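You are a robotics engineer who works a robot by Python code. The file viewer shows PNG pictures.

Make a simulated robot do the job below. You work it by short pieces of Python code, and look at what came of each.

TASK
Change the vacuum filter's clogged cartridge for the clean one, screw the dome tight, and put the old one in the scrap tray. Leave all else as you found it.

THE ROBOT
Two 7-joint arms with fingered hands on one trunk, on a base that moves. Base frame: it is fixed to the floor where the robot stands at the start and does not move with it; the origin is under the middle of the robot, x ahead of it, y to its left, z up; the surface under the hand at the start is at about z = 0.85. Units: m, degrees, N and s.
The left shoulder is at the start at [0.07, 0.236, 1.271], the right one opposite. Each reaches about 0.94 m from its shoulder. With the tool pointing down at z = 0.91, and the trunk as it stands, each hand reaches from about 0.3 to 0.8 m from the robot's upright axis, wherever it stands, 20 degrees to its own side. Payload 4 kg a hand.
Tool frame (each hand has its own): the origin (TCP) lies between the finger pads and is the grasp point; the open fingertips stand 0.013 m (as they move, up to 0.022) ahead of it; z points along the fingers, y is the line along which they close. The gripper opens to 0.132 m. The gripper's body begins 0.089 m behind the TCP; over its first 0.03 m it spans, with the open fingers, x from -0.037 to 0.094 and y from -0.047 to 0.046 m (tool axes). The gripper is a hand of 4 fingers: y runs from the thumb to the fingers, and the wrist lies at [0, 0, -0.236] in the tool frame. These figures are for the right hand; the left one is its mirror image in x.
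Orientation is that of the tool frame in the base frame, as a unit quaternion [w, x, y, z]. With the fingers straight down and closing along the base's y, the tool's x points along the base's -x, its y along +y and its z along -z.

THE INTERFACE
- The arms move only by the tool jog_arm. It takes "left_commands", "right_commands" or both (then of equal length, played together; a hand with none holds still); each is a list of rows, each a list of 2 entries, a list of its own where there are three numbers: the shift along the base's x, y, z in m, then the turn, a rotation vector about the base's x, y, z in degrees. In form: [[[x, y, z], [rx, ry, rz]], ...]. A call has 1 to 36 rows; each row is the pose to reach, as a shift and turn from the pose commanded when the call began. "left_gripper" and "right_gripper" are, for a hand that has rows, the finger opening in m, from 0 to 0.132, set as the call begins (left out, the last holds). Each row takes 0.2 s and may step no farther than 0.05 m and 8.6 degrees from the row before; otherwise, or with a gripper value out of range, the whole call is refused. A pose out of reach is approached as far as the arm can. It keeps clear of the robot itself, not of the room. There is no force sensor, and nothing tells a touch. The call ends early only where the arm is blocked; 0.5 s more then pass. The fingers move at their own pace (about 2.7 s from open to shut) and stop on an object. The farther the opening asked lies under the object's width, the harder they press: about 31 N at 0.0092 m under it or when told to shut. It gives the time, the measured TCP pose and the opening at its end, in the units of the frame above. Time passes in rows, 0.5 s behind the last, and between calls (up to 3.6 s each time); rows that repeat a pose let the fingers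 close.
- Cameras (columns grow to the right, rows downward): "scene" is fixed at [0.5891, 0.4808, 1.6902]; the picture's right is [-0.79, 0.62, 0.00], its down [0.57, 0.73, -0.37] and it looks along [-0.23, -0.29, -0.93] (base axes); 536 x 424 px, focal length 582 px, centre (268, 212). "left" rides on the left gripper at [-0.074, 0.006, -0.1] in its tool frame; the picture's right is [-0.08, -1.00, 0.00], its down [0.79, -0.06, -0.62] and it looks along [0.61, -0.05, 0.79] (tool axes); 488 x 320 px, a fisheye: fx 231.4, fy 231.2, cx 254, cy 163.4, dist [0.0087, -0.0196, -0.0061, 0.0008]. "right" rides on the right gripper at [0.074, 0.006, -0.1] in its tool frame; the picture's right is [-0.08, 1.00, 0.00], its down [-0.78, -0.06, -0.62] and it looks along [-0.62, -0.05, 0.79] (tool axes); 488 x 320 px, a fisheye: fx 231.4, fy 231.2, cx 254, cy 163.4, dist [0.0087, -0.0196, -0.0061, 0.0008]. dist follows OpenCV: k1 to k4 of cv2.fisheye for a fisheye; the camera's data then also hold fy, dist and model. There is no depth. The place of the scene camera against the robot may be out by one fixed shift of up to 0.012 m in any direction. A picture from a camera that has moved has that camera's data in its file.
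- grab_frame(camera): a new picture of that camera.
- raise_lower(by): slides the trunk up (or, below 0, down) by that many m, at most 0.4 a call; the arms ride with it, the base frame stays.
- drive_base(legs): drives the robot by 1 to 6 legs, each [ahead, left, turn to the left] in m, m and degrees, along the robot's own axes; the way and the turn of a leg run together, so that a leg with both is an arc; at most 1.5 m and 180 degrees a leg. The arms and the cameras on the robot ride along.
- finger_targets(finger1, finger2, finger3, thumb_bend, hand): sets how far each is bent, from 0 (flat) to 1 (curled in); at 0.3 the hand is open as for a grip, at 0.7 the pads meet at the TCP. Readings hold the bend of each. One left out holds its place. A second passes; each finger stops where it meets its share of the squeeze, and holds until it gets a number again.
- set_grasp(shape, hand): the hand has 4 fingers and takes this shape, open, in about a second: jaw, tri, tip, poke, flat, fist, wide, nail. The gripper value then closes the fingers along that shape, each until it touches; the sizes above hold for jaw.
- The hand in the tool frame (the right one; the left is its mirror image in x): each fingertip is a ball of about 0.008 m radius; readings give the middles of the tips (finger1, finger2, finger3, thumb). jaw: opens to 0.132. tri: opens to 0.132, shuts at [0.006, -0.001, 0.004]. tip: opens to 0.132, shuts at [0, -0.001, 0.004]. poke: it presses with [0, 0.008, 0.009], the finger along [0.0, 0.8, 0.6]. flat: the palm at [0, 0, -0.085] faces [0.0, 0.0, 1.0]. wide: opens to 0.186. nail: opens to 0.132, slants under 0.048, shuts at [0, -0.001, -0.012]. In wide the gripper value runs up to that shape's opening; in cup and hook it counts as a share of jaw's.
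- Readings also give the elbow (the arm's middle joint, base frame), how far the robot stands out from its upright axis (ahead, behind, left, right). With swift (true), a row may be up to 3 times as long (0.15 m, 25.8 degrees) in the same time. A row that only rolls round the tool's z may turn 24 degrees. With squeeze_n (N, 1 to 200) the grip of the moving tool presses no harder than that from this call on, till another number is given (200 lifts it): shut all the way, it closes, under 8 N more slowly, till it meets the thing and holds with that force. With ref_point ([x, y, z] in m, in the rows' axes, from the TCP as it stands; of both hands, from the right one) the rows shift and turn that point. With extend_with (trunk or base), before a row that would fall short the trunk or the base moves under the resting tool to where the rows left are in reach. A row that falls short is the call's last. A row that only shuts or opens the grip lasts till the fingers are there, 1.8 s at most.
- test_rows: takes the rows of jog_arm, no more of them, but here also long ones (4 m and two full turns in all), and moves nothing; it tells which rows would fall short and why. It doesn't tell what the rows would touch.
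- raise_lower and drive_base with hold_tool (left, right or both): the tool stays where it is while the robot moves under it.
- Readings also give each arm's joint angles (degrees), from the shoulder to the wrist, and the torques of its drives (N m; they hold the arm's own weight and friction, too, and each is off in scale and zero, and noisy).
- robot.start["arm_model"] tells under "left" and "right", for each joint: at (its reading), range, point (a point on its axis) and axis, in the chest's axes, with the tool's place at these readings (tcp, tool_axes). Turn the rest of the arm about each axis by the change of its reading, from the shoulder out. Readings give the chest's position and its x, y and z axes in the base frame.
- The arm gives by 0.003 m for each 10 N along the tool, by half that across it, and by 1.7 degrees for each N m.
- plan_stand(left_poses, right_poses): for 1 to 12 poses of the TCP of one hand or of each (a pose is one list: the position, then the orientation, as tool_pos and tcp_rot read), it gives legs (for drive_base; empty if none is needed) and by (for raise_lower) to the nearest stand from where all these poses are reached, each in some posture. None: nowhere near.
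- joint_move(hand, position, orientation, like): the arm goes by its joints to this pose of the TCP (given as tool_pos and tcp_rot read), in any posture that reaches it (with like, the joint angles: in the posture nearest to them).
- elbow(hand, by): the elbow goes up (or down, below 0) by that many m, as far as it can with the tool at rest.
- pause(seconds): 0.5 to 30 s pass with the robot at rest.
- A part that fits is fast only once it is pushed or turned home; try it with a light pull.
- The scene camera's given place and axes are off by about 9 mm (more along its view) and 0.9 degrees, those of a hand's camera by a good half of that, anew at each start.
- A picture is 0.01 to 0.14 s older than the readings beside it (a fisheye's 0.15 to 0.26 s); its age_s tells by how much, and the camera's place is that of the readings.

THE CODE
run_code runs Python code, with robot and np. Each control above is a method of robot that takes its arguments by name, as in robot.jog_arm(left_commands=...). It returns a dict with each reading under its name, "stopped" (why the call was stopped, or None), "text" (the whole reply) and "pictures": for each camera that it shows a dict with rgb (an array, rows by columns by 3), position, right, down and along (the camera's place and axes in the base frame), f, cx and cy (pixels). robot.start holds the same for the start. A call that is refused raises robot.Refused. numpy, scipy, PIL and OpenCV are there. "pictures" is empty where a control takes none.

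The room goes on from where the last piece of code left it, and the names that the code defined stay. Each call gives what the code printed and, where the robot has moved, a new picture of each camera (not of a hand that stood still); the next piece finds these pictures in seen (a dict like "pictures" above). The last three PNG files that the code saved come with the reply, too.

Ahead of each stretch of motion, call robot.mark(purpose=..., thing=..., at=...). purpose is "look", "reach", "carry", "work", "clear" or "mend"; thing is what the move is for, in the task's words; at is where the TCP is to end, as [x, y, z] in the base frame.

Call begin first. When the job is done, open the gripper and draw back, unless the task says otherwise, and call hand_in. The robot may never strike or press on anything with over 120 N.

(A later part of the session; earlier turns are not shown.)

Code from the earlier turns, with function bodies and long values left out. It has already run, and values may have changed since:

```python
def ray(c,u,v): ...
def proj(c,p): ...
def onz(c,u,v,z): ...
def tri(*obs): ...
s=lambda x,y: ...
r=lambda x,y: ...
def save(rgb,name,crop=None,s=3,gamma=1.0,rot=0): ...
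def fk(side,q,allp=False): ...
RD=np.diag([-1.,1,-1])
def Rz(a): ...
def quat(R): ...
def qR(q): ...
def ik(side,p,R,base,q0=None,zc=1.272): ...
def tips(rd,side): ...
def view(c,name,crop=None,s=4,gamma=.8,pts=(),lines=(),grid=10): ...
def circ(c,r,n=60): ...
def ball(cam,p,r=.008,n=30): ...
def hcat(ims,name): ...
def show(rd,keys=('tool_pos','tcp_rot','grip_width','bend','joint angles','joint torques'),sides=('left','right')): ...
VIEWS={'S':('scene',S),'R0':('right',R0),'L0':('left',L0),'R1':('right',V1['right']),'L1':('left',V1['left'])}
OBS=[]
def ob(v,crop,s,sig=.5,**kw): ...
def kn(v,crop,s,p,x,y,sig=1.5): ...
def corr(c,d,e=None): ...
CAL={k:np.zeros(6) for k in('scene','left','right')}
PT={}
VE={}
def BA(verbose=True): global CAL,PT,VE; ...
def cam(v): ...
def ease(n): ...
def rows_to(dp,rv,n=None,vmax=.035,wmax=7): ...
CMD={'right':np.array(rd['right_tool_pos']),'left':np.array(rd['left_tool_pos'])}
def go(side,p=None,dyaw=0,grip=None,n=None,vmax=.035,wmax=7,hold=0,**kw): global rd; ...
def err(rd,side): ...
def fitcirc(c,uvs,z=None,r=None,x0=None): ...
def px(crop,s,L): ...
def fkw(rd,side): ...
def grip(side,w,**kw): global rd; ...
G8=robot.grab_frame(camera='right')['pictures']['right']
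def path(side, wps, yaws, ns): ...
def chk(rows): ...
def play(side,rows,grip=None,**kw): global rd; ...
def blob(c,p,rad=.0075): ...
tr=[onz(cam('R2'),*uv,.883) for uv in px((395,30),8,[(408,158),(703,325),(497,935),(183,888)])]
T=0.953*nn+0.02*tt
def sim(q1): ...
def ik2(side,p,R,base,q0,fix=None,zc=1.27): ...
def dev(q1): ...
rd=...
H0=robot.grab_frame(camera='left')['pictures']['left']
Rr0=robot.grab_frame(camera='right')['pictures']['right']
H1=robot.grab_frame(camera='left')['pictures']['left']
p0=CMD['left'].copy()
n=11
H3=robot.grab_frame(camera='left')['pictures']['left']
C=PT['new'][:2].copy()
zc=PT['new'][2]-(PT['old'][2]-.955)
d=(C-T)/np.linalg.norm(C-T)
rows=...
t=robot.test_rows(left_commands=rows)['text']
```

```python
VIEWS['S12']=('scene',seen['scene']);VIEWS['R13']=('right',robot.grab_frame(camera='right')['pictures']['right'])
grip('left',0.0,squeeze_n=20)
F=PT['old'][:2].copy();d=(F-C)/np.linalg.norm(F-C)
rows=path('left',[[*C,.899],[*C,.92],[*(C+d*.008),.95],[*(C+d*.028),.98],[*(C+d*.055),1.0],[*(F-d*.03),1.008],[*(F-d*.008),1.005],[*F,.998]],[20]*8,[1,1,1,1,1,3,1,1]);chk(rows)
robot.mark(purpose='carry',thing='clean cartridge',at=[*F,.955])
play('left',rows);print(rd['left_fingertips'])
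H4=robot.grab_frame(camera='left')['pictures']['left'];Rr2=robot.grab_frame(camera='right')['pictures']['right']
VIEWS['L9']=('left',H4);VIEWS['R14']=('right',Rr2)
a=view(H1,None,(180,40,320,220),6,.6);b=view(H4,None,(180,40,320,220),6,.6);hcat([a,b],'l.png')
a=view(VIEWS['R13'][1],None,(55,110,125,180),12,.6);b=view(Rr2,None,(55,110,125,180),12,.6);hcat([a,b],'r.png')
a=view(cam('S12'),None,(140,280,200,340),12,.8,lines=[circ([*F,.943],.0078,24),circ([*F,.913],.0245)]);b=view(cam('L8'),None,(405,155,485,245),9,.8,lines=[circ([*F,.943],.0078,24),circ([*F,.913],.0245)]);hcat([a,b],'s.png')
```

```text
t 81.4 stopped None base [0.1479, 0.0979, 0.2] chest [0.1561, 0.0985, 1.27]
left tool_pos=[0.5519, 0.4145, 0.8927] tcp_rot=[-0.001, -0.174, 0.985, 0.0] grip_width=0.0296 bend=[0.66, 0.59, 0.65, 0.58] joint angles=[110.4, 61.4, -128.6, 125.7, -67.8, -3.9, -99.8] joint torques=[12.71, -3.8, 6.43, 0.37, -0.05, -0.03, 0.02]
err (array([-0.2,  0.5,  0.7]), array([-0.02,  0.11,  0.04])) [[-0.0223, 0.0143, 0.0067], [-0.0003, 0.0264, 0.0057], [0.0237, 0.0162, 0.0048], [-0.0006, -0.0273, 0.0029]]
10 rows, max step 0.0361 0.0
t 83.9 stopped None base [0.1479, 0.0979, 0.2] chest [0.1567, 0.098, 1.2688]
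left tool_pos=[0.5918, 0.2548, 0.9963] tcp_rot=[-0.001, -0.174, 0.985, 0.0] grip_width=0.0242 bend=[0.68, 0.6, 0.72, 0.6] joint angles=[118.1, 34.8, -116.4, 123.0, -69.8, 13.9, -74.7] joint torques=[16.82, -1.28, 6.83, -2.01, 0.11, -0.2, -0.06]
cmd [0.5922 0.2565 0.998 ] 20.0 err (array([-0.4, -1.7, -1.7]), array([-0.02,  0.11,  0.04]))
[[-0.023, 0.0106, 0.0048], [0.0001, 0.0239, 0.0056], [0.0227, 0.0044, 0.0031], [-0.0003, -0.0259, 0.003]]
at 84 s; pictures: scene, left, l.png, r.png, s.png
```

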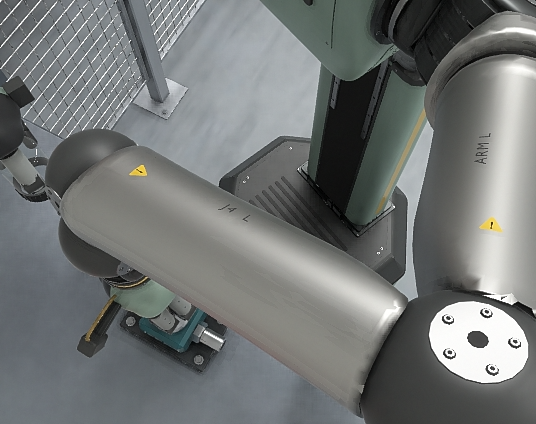

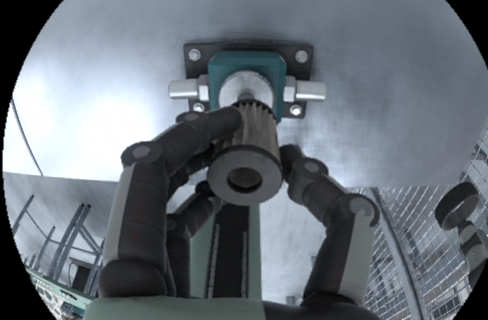

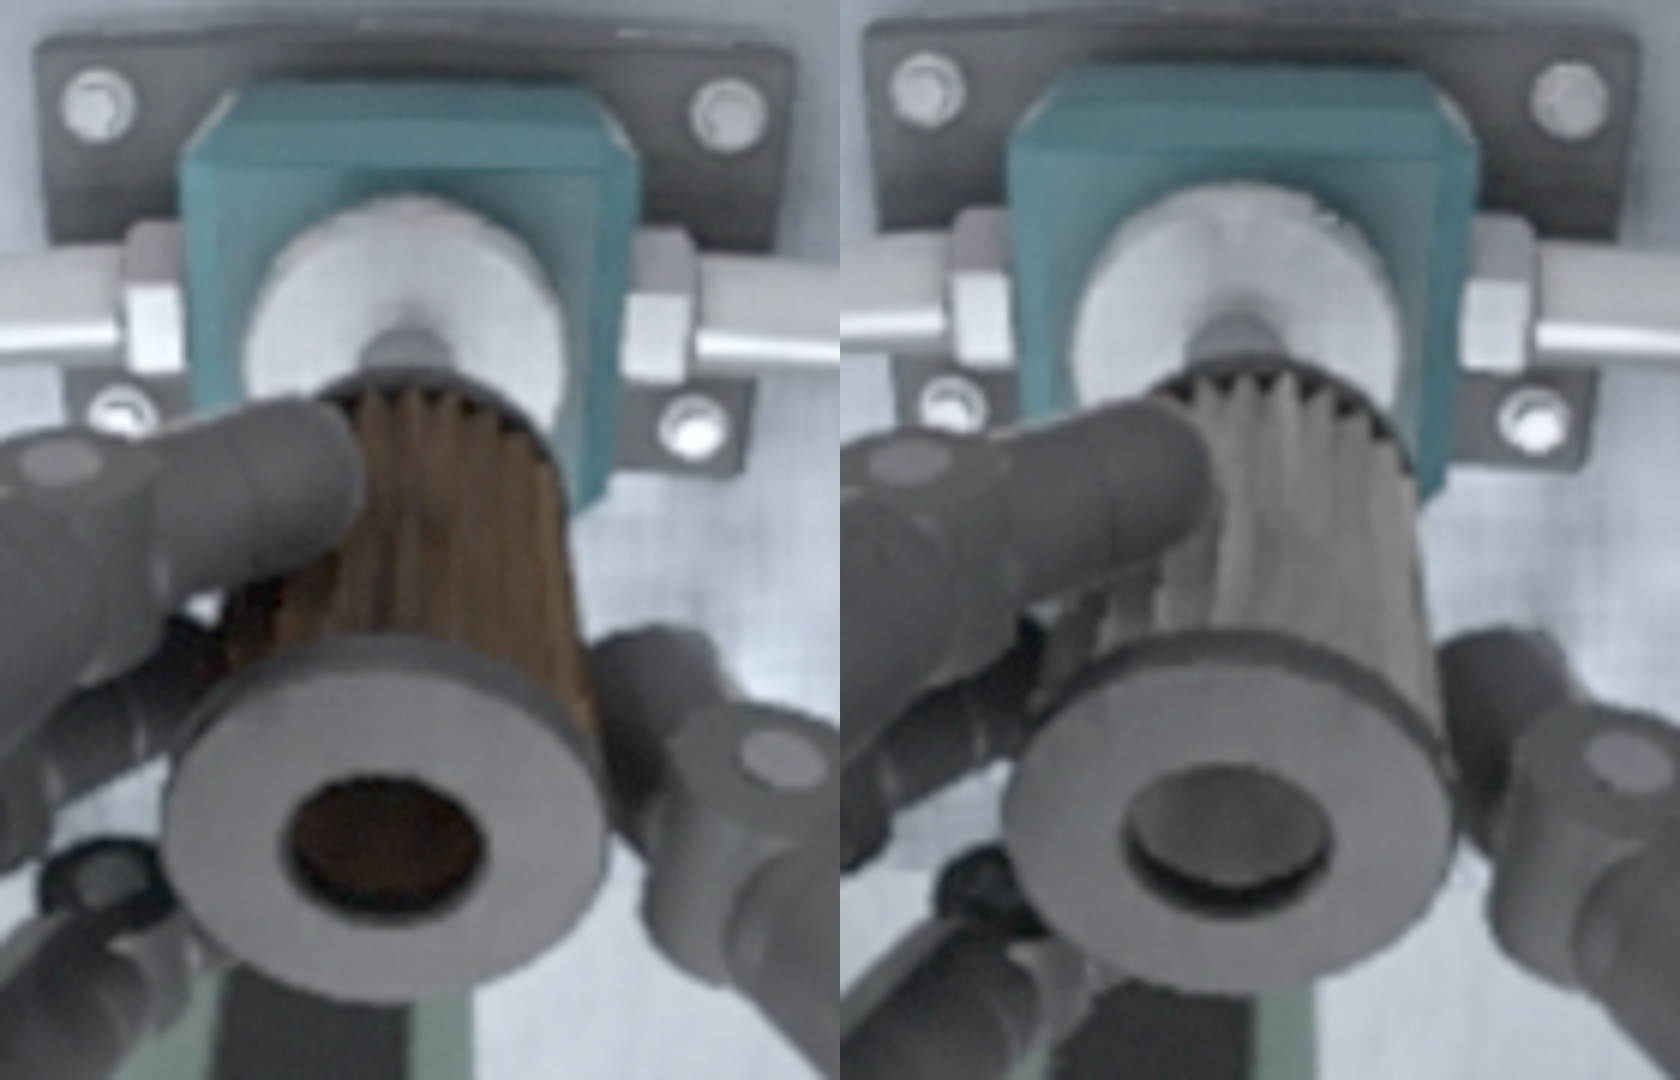

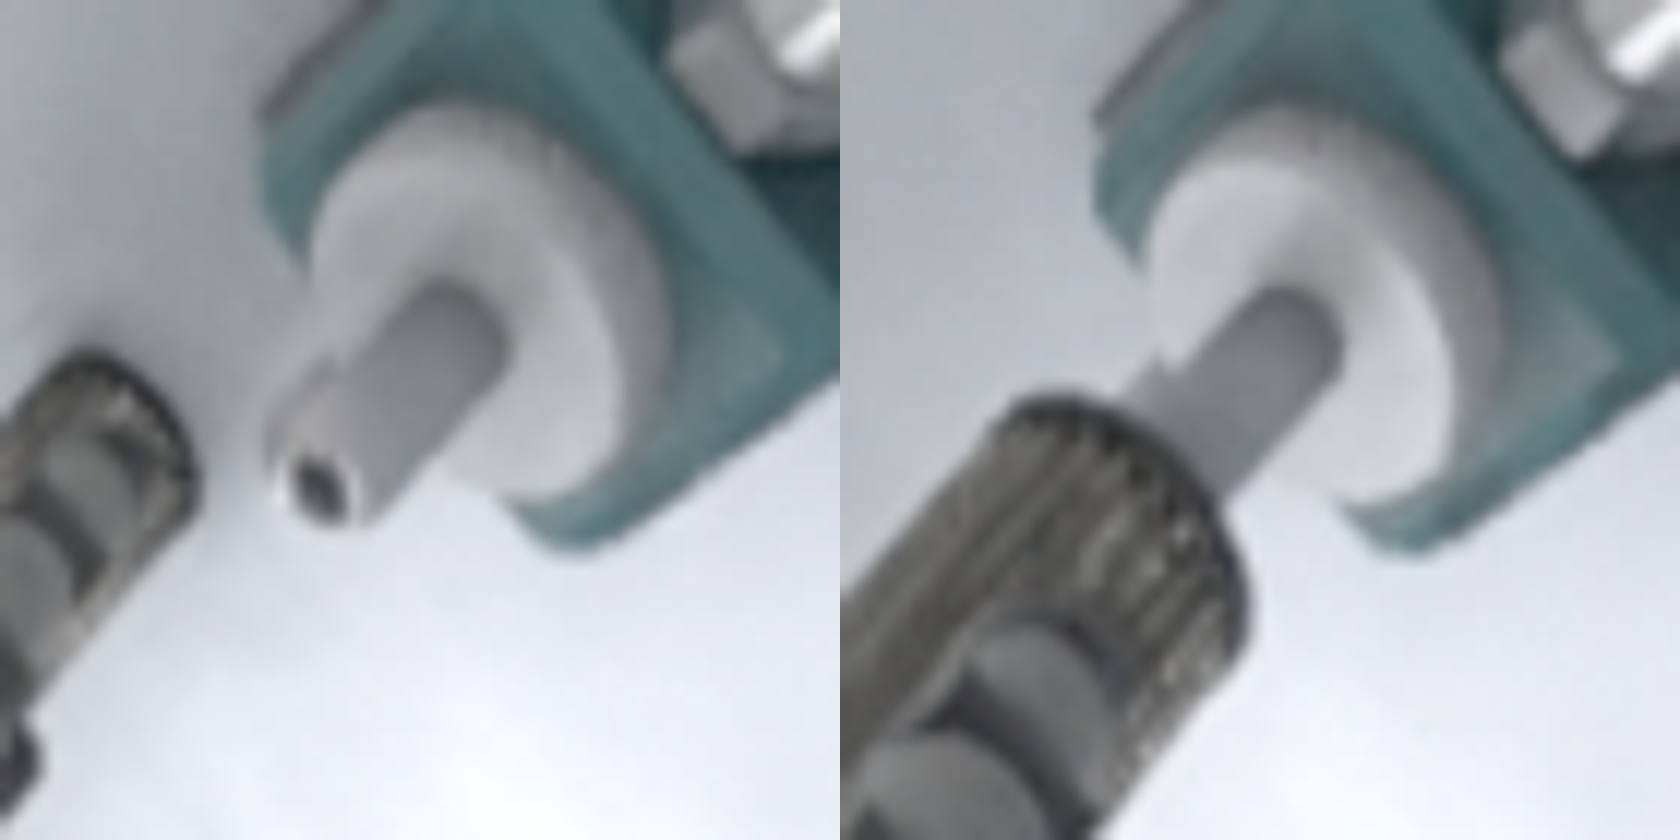

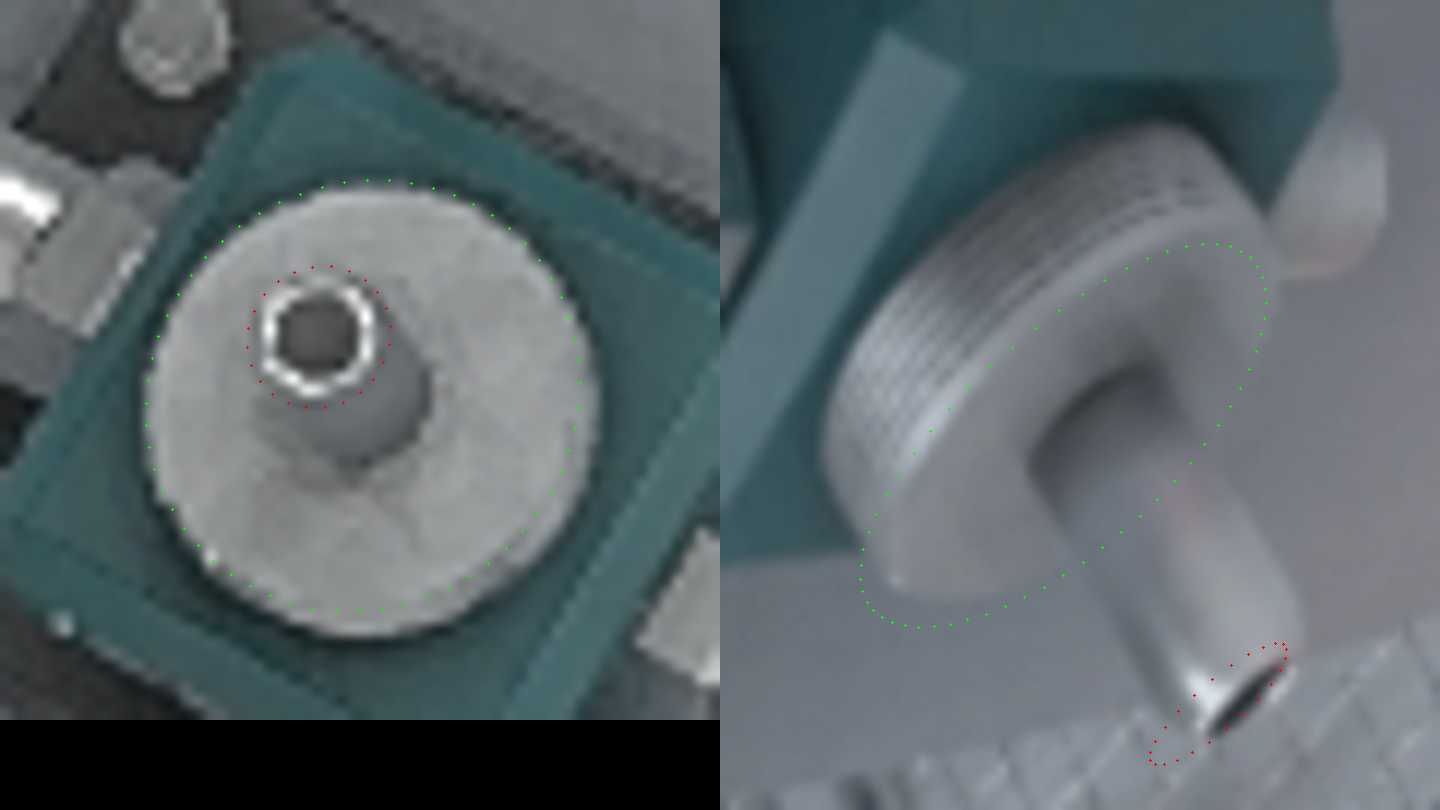

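```python
VIEWS['LH0']=('left',H0)
for v,bs in [('LH0',['b3','b4','b1']),('L6',['b3','b4','b1']),('L9',['b3','b4','b1','b2'])]:
    for b in bs:
        u,w=blob(cam(v),PT[b]);OBS.append((v,b,u,w,.5))
ob('S12',(140,280),12,post=(317,333));ob('R13',(55,110),12,post=(318,487));ob('L8',(405,155),9,1.,post=(1250-720,700))
for v in('R13','R14'):
    for b in('b4','b1'):
        u,w=blob(cam(v),PT[b]);OBS.append((v,b,u,w,.5))
ob('L8',(160,60),5,new=(1317-900,593))
BA(False);print({k:PT[k].round(4) for k in('old','post','new')},{k:(VE[k][:3]*1000).round(1) for k in('LH0','L9','R14')})
F=(PT['old'][:2]+PT['post'][:2])/2
a=view(cam('LH0'),None,(205,90,290,215),9,.6,lines=[circ([*F,.9124],.02),circ([*F,.9724],.02)])
z=.9963-.9549
b=view(cam('L9'),None,(205,90,290,215),9,.6,lines=[circ([*F,.9124+z],.02),circ([*F,.9724+z],.02)]);hcat([a,b],'l.png')
a=view(cam('R13'),None,(50,125,105,180),14,.6,lines=[circ(PT['post'],.0055,20)]);b=view(cam('R14'),None,(50,125,105,180),14,.6,lines=[circ([*F,.9124+z],.02)]);hcat([a,b],'r.png')
```

```text
{'old': array([0.5923, 0.2563, 0.9723]), 'post': array([0.593 , 0.2558, 0.9435]), 'new': array([0.5524, 0.4136, 0.9089])} {'LH0': array([ 0. ,  0.2, -0. ]), 'L9': array([ 0.4,  0.2, -0.4]), 'R14': array([-0.2, -0. ,  0. ])}
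at 84 s; pictures: l.png, r.png
```

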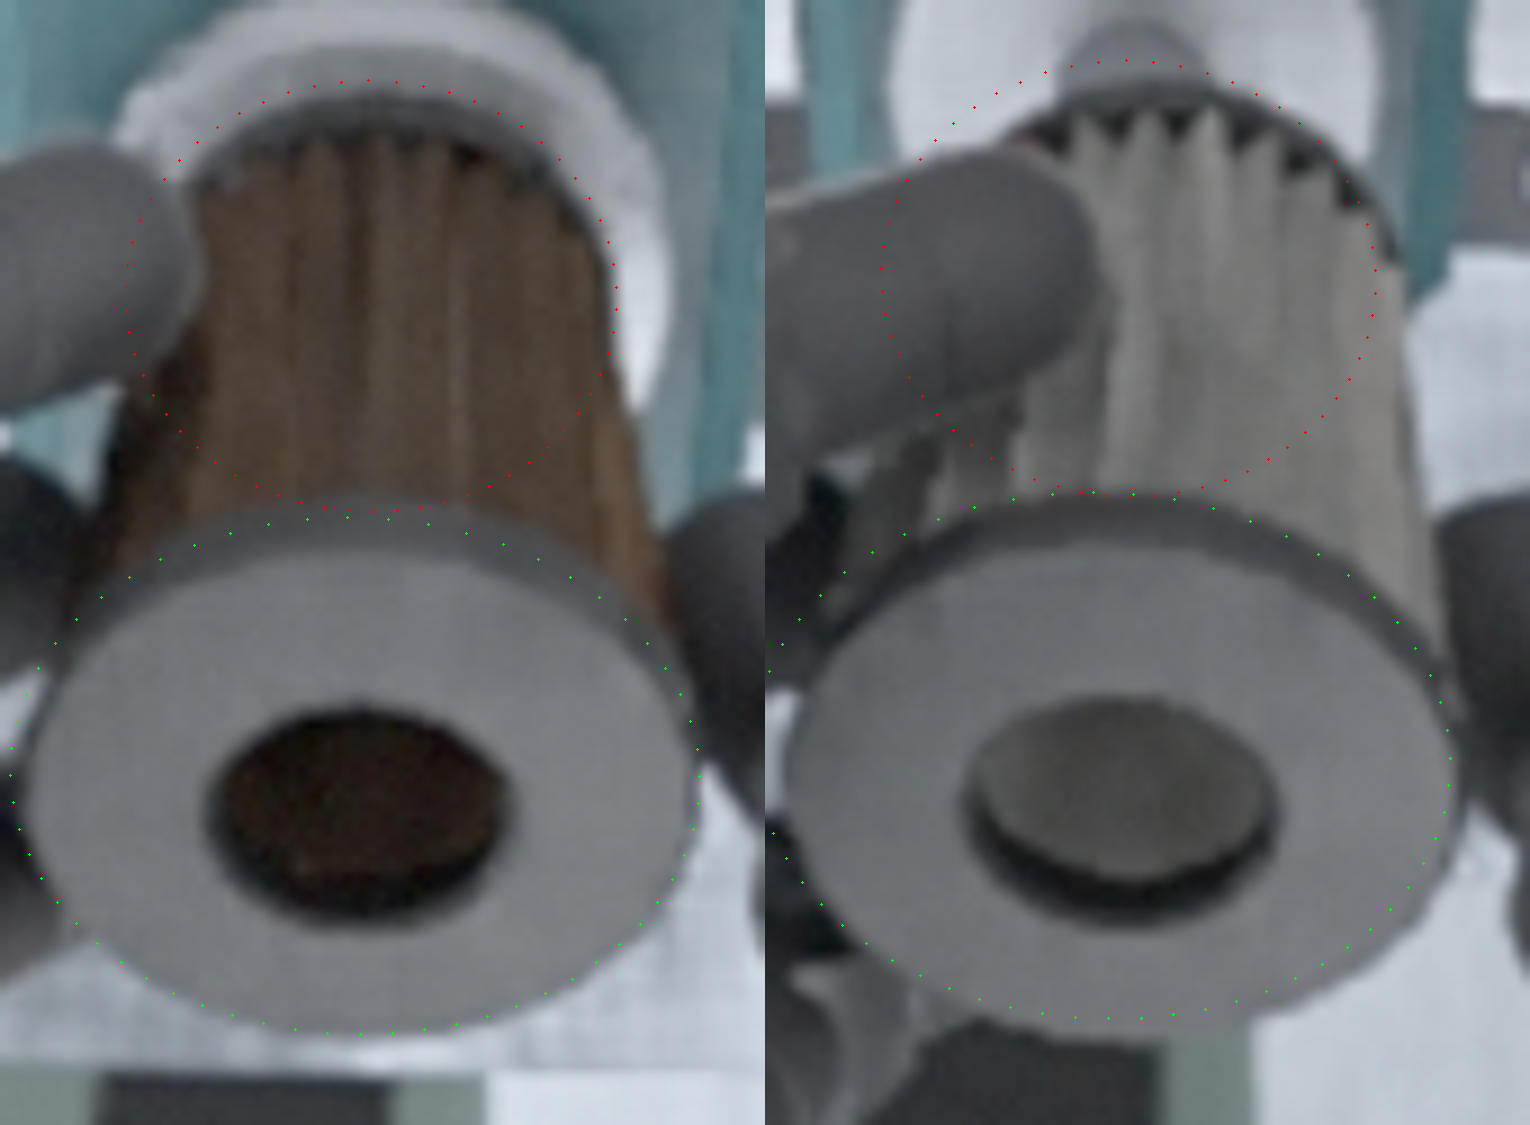

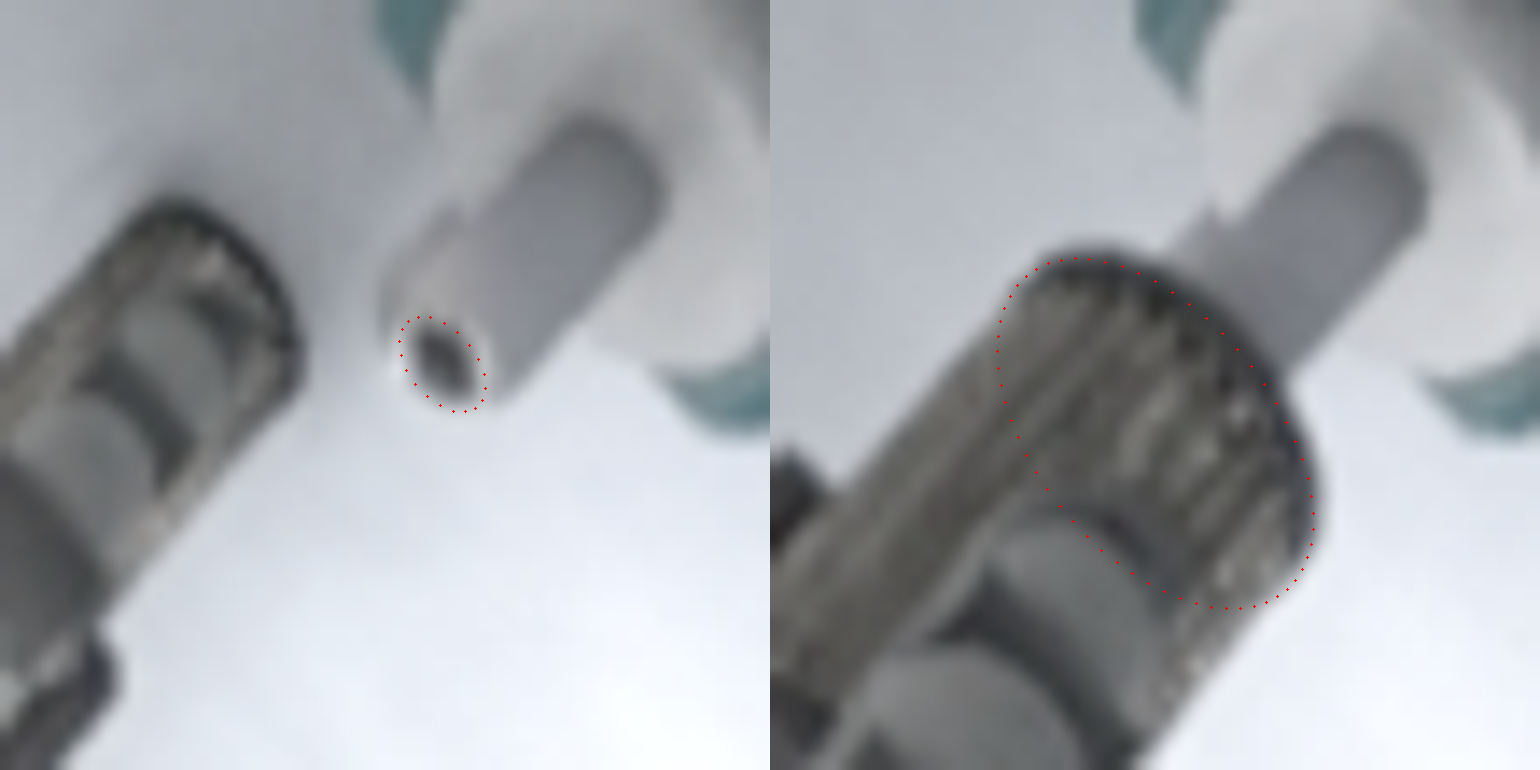

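```python
p=CMD['left']+[-.0003,.0023,0]
rows=path('left',[[*p[:2],.994],[*p[:2],.974]],[20,20],[1,5])
play('left',rows);print(rd['left_fingertips'])
H5=robot.grab_frame(camera='left')['pictures']['left'];Rr3=robot.grab_frame(camera='right')['pictures']['right']
a=view(H4,None,(180,40,320,220),5,.6);b=view(H5,None,(180,40,320,220),5,.6);c=view(Rr3,None,(55,110,125,180),8,.6);hcat([a,b,c],'l.png')
```

```text
t 85.6 stopped None base [0.1479, 0.0979, 0.2] chest [0.1565, 0.0977, 1.2688]
left tool_pos=[0.5918, 0.2578, 0.9734] tcp_rot=[-0.001, -0.173, 0.985, 0.001] grip_width=0.0242 bend=[0.69, 0.6, 0.71, 0.6] joint angles=[115.4, 35.1, -117.8, 122.6, -68.5, 10.6, -75.6] joint torques=[16.47, -1.45, 6.94, -2.28, -0.18, -0.41, 0.04]
cmd [0.5919 0.2588 0.974 ] 20.0 err (array([-0.1, -1. , -0.6]), array([ 0.09,  0.13, -0.08]))
[[-0.023, 0.0106, 0.0048], [0.0001, 0.0239, 0.0056], [0.0232, 0.0054, 0.0038], [-0.0003, -0.0259, 0.003]]
at 86 s; pictures: scene, left, l.png
```

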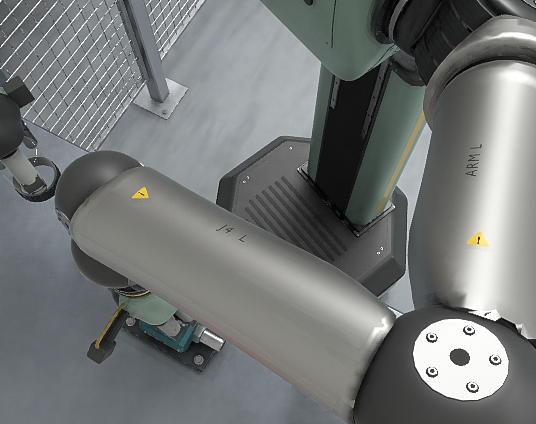

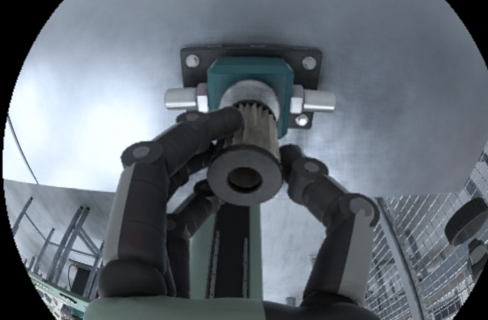

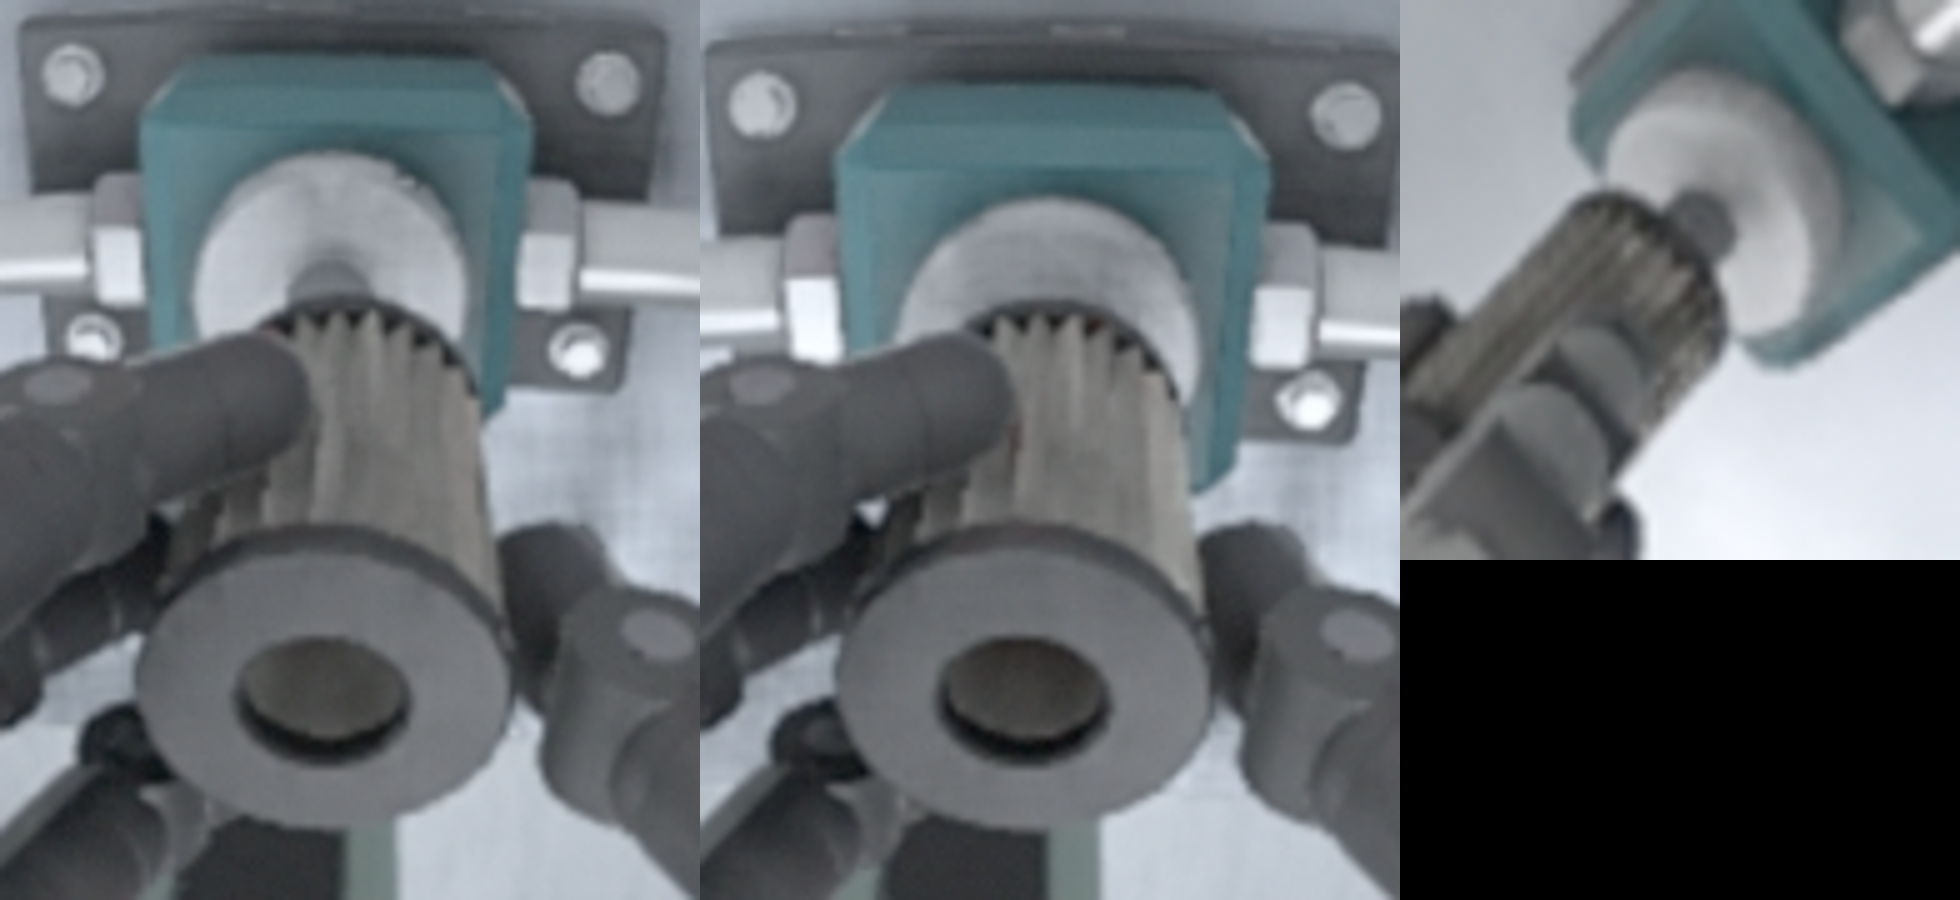

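```python
robot.mark(purpose='work',thing='clean cartridge',at=[*F,.955])
p=CMD['left']+[.0003,-.0012,0]
rows=path('left',[[*p[:2],.958],[*p[:2],.951]],[20,20],[4,3])
play('left',rows);print(rd['left_fingertips'])
H6=robot.grab_frame(camera='left')['pictures']['left'];Rr4=robot.grab_frame(camera='right')['pictures']['right']
a=view(H0,None,(180,40,320,220),6,.6);b=view(H6,None,(180,40,320,220),6,.6);hcat([a,b],'l.png')
a=view(Rr0,None,(55,110,125,180),12,.6);b=view(Rr4,None,(55,110,125,180),12,.6);hcat([a,b],'r.png')
```

```text
t 87.2 stopped None base [0.1479, 0.0979, 0.2] chest [0.1546, 0.0977, 1.268]
left tool_pos=[0.592, 0.2568, 0.9541] tcp_rot=[-0.001, -0.175, 0.985, 0.001] grip_width=0.0242 bend=[0.69, 0.61, 0.71, 0.6] joint angles=[112.7, 34.4, -118.8, 121.7, -67.4, 7.9, -75.9] joint torques=[15.39, -1.69, 6.14, -2.04, 0.43, -0.75, 0.07]
cmd [0.5922 0.2576 0.951 ] 20.0 err (array([-0.2, -0.8,  3.1]), array([0.09, 0.13, 0.15]))
[[-0.023, 0.0101, 0.0036], [0.0002, 0.0241, 0.0043], [0.0231, 0.0056, 0.0047], [-0.0005, -0.0253, 0.0034]]
at 87 s; pictures: scene, left, l.png, r.png
```

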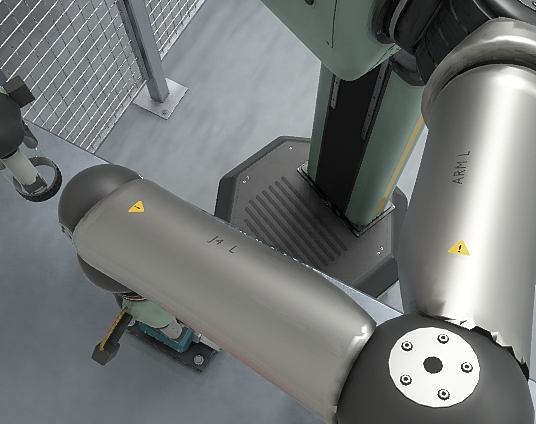

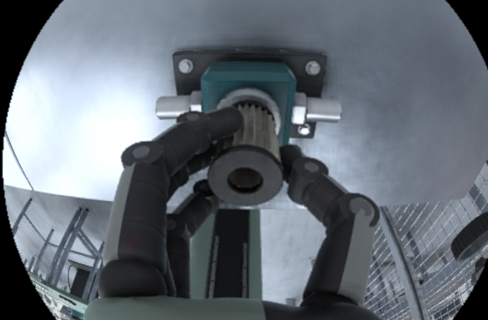

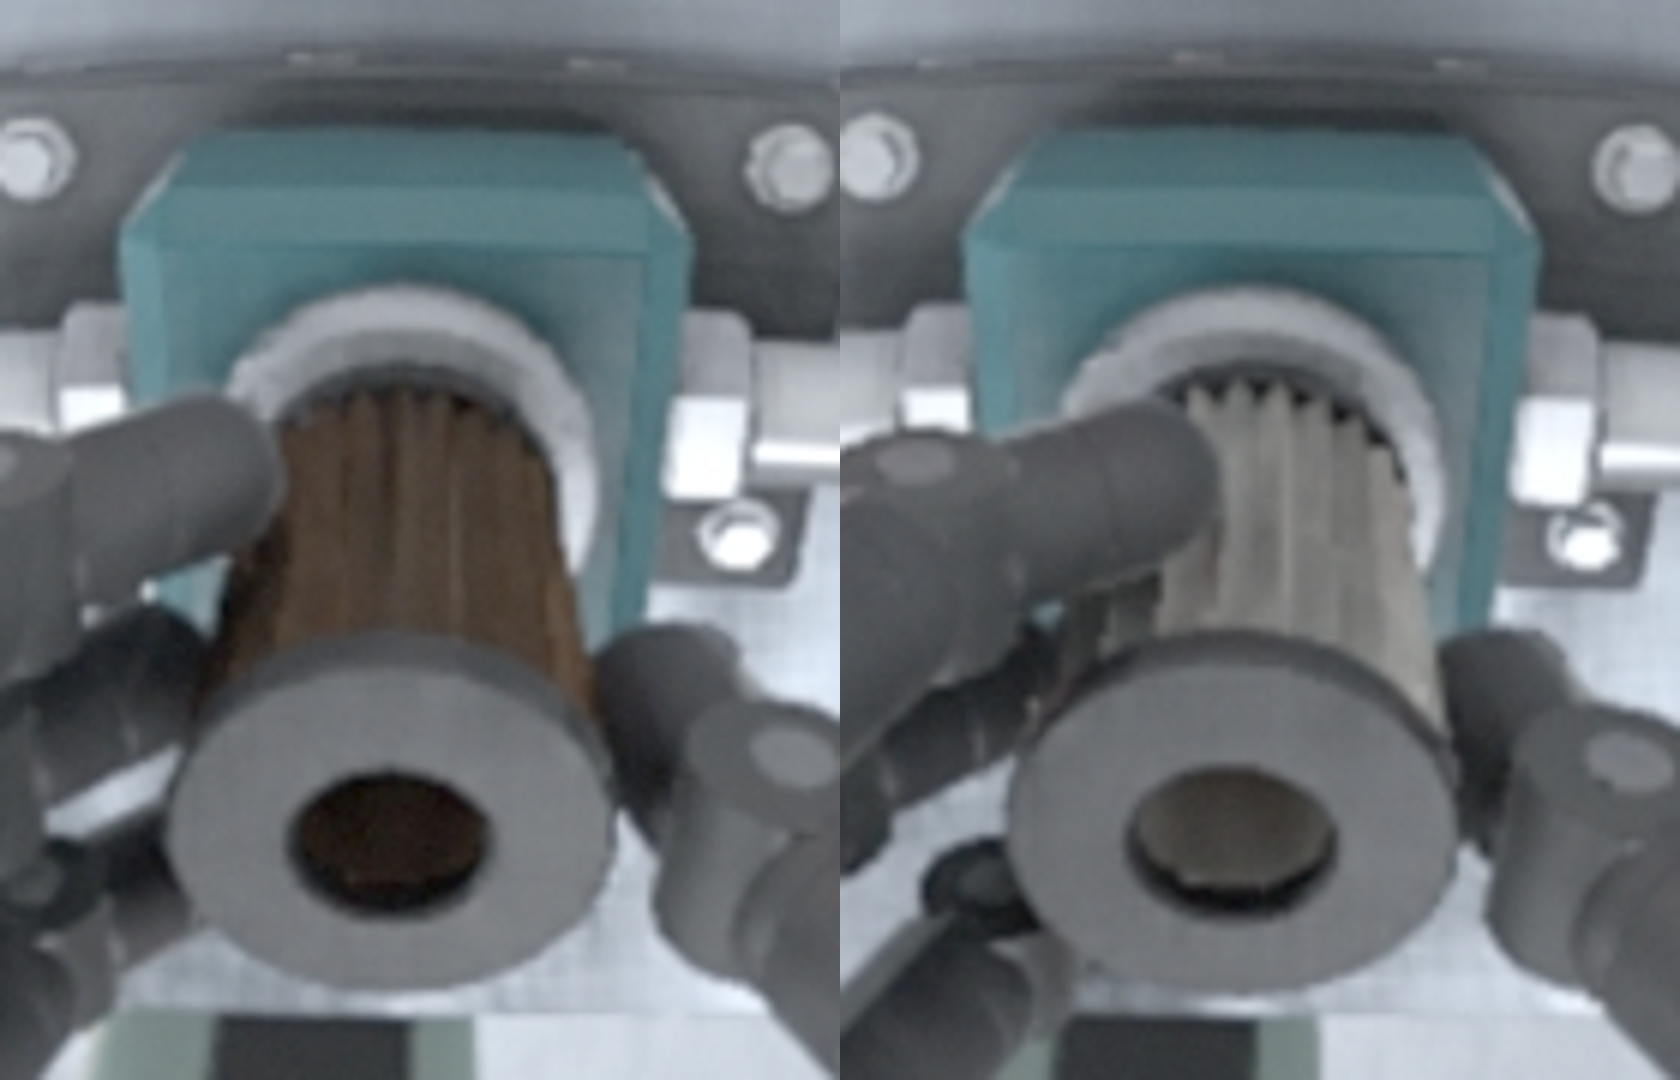

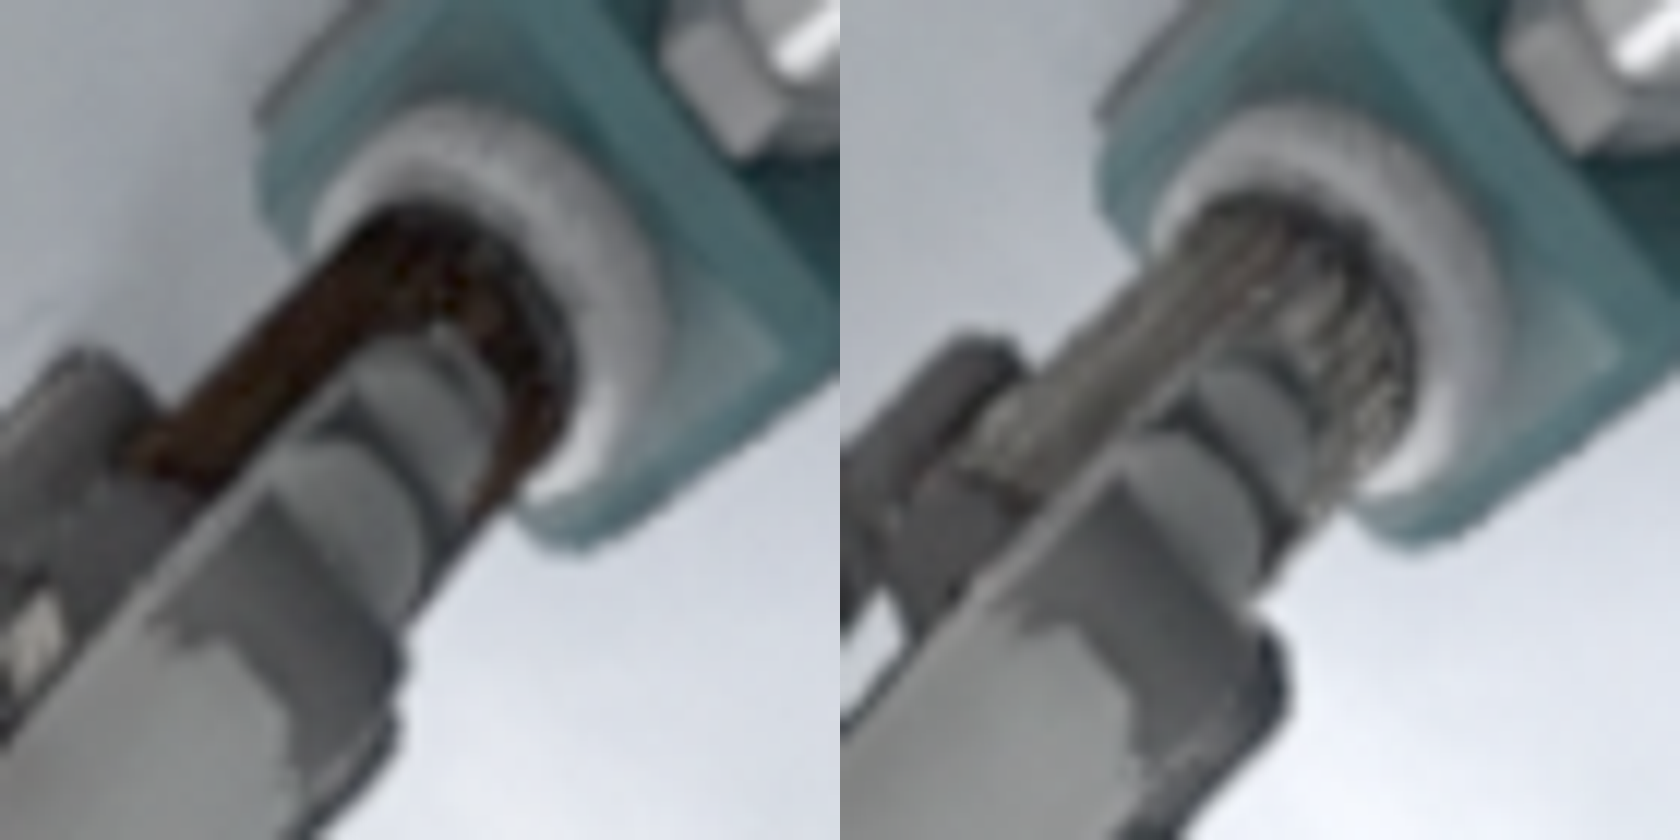

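```python
def fakecam(side,p,yaw):
    R=Rz(yaw)@RD;sx=-1 if side=='left' else 1;c=dict(VIEWS['L4' if side=='left' else 'R2'][1])
    pos=np.array([.074*sx,.006,-.1]);r=np.array([-.08,sx*1.,0]);dn=np.array([-.785*sx,-.06,-.62]);al=np.array([-.615*sx,-.05,.79])
    c.update(position=np.array(p)+R@pos,right=R@r,down=R@dn,along=R@al);return c
park=np.array([.53,.50,1.01])
print(proj(fakecam('left',park,20),np.array([[*F,.9],[*F,.95],[*F,1.0]])).round(0))
robot.mark(purpose='clear',thing='clean cartridge',at=park.tolist())
grip('left',0.072)
d=(park[:2]-F)/np.linalg.norm(park[:2]-F);p=CMD['left'][:2]
rows=path('left',[[*p,.965],[*p,.995],[*(p+d*.012),1.01],[*(p+d*.04),1.016],[*(park[:2]-d*.02),1.012],park],[20]*6,[1,1,1,1,5,1]);chk(rows)
t=robot.test_rows(left_commands=rows)['text'];print(t)
if t.startswith('every'): play('left',rows)
```

```text
[[439. 136.]
 [459. 158.]
 [481. 186.]]
t 89.1 stopped None base [0.1479, 0.0979, 0.2] chest [0.1565, 0.098, 1.2691]
left tool_pos=[0.593, 0.2569, 0.9517] tcp_rot=[-0.001, -0.175, 0.985, 0.001] grip_width=0.0747 bend=[0.48, 0.46, 0.48, 0.47] joint angles=[112.6, 34.4, -118.9, 121.7, -67.2, 7.6, -75.9] joint torques=[16.49, -1.04, 6.89, -0.89, -0.08, -0.09, 0.05]
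err (array([ 0.8, -0.7,  0.7]), array([0.09, 0.13, 0.15])) [[-0.0229, 0.0437, 0.0046], [-0.0003, 0.047, 0.0044], [0.0227, 0.0437, 0.0054], [-0.0001, -0.0482, 0.0027]]
10 rows, max step 0.0381 0.0
every row is in reach
left fingertips at the last pose, as now bent (base frame): [[0.537, 0.549, 1.005], [0.514, 0.544, 1.005], [0.493, 0.533, 1.005], [0.546, 0.455, 1.007]]
t 92.3 stopped None base [0.1479, 0.0979, 0.2] chest [0.156, 0.0984, 1.2692]
left tool_pos=[0.5305, 0.5017, 1.012] tcp_rot=[-0.001, -0.173, 0.985, 0.0] grip_width=0.0723 bend=[0.48, 0.48, 0.48, 0.48] joint angles=[149.9, 75.3, -146.2, 127.7, -84.4, 11.6, -113.9] joint torques=[9.4, -11.7, 7.02, -1.27, -0.09, -0.23, -0.03]
cmd [0.53 0.5  1.01] 20.0 err (array([0.5, 1.7, 2. ]), array([-0.02,  0.11, -0.08]))
at 92 s; pictures: scene, left
```

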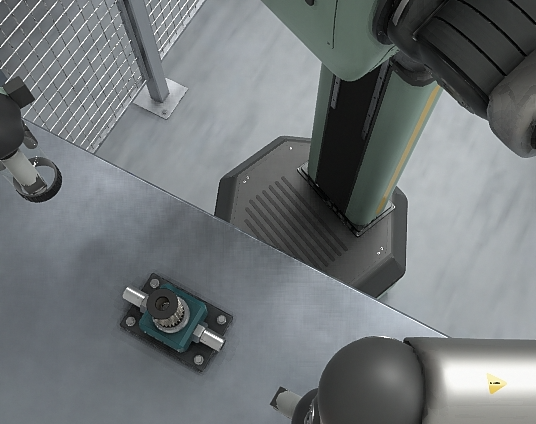

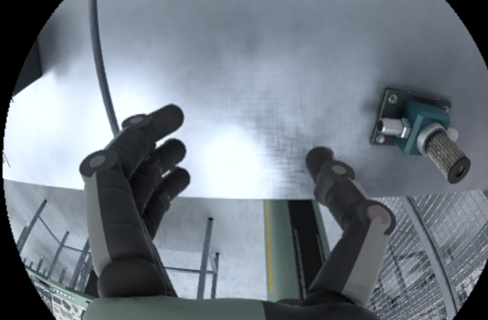

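```python
VIEWS['L10']=('left',seen['left'])
Rr5=robot.grab_frame(camera='right')['pictures']['right']
a=view(VIEWS['R11'][1],None,(45,110,125,185),10,.6);b=view(Rr5,None,(45,110,125,185),10,.6);hcat([a,b],'s.png')
pr=np.array(rd['right_tool_pos']);print(pr,rd['right_tcp_rot'],rd['right_fingertips'])
c=corr(Rr5,CAL['right'])
zb=.9105-.9599;zt=zb+.018
Ls=[circ(pr+[0,0,zb],.0285),circ(pr+[0,0,zt],.0285),circ(pr+[0,0,zb+.079],.027)]
a=view(c,None,(195,75,320,235),7,.6,lines=Ls)
c8=corr(G8,CAL['right'],VE['R9']);p8=np.array([*F,.9599])
b=view(c8,None,(195,75,320,235),7,.6,lines=[circ(p8+[0,0,zb],.0285),circ(p8+[0,0,zt],.0285),circ(p8+[0,0,zb+.079],.027)]);hcat([a,b],'r.png')
```

```text
[0.6298 0.0249 1.0407] [0.0, 1.0, -0.002, 0.0] [[0.0226, 0.0227, 0.0048], [-0.0001, 0.0351, 0.0053], [-0.0229, 0.0263, 0.0053], [0.0005, -0.0354, 0.0031]]
at 92 s; pictures: s.png, r.png
```

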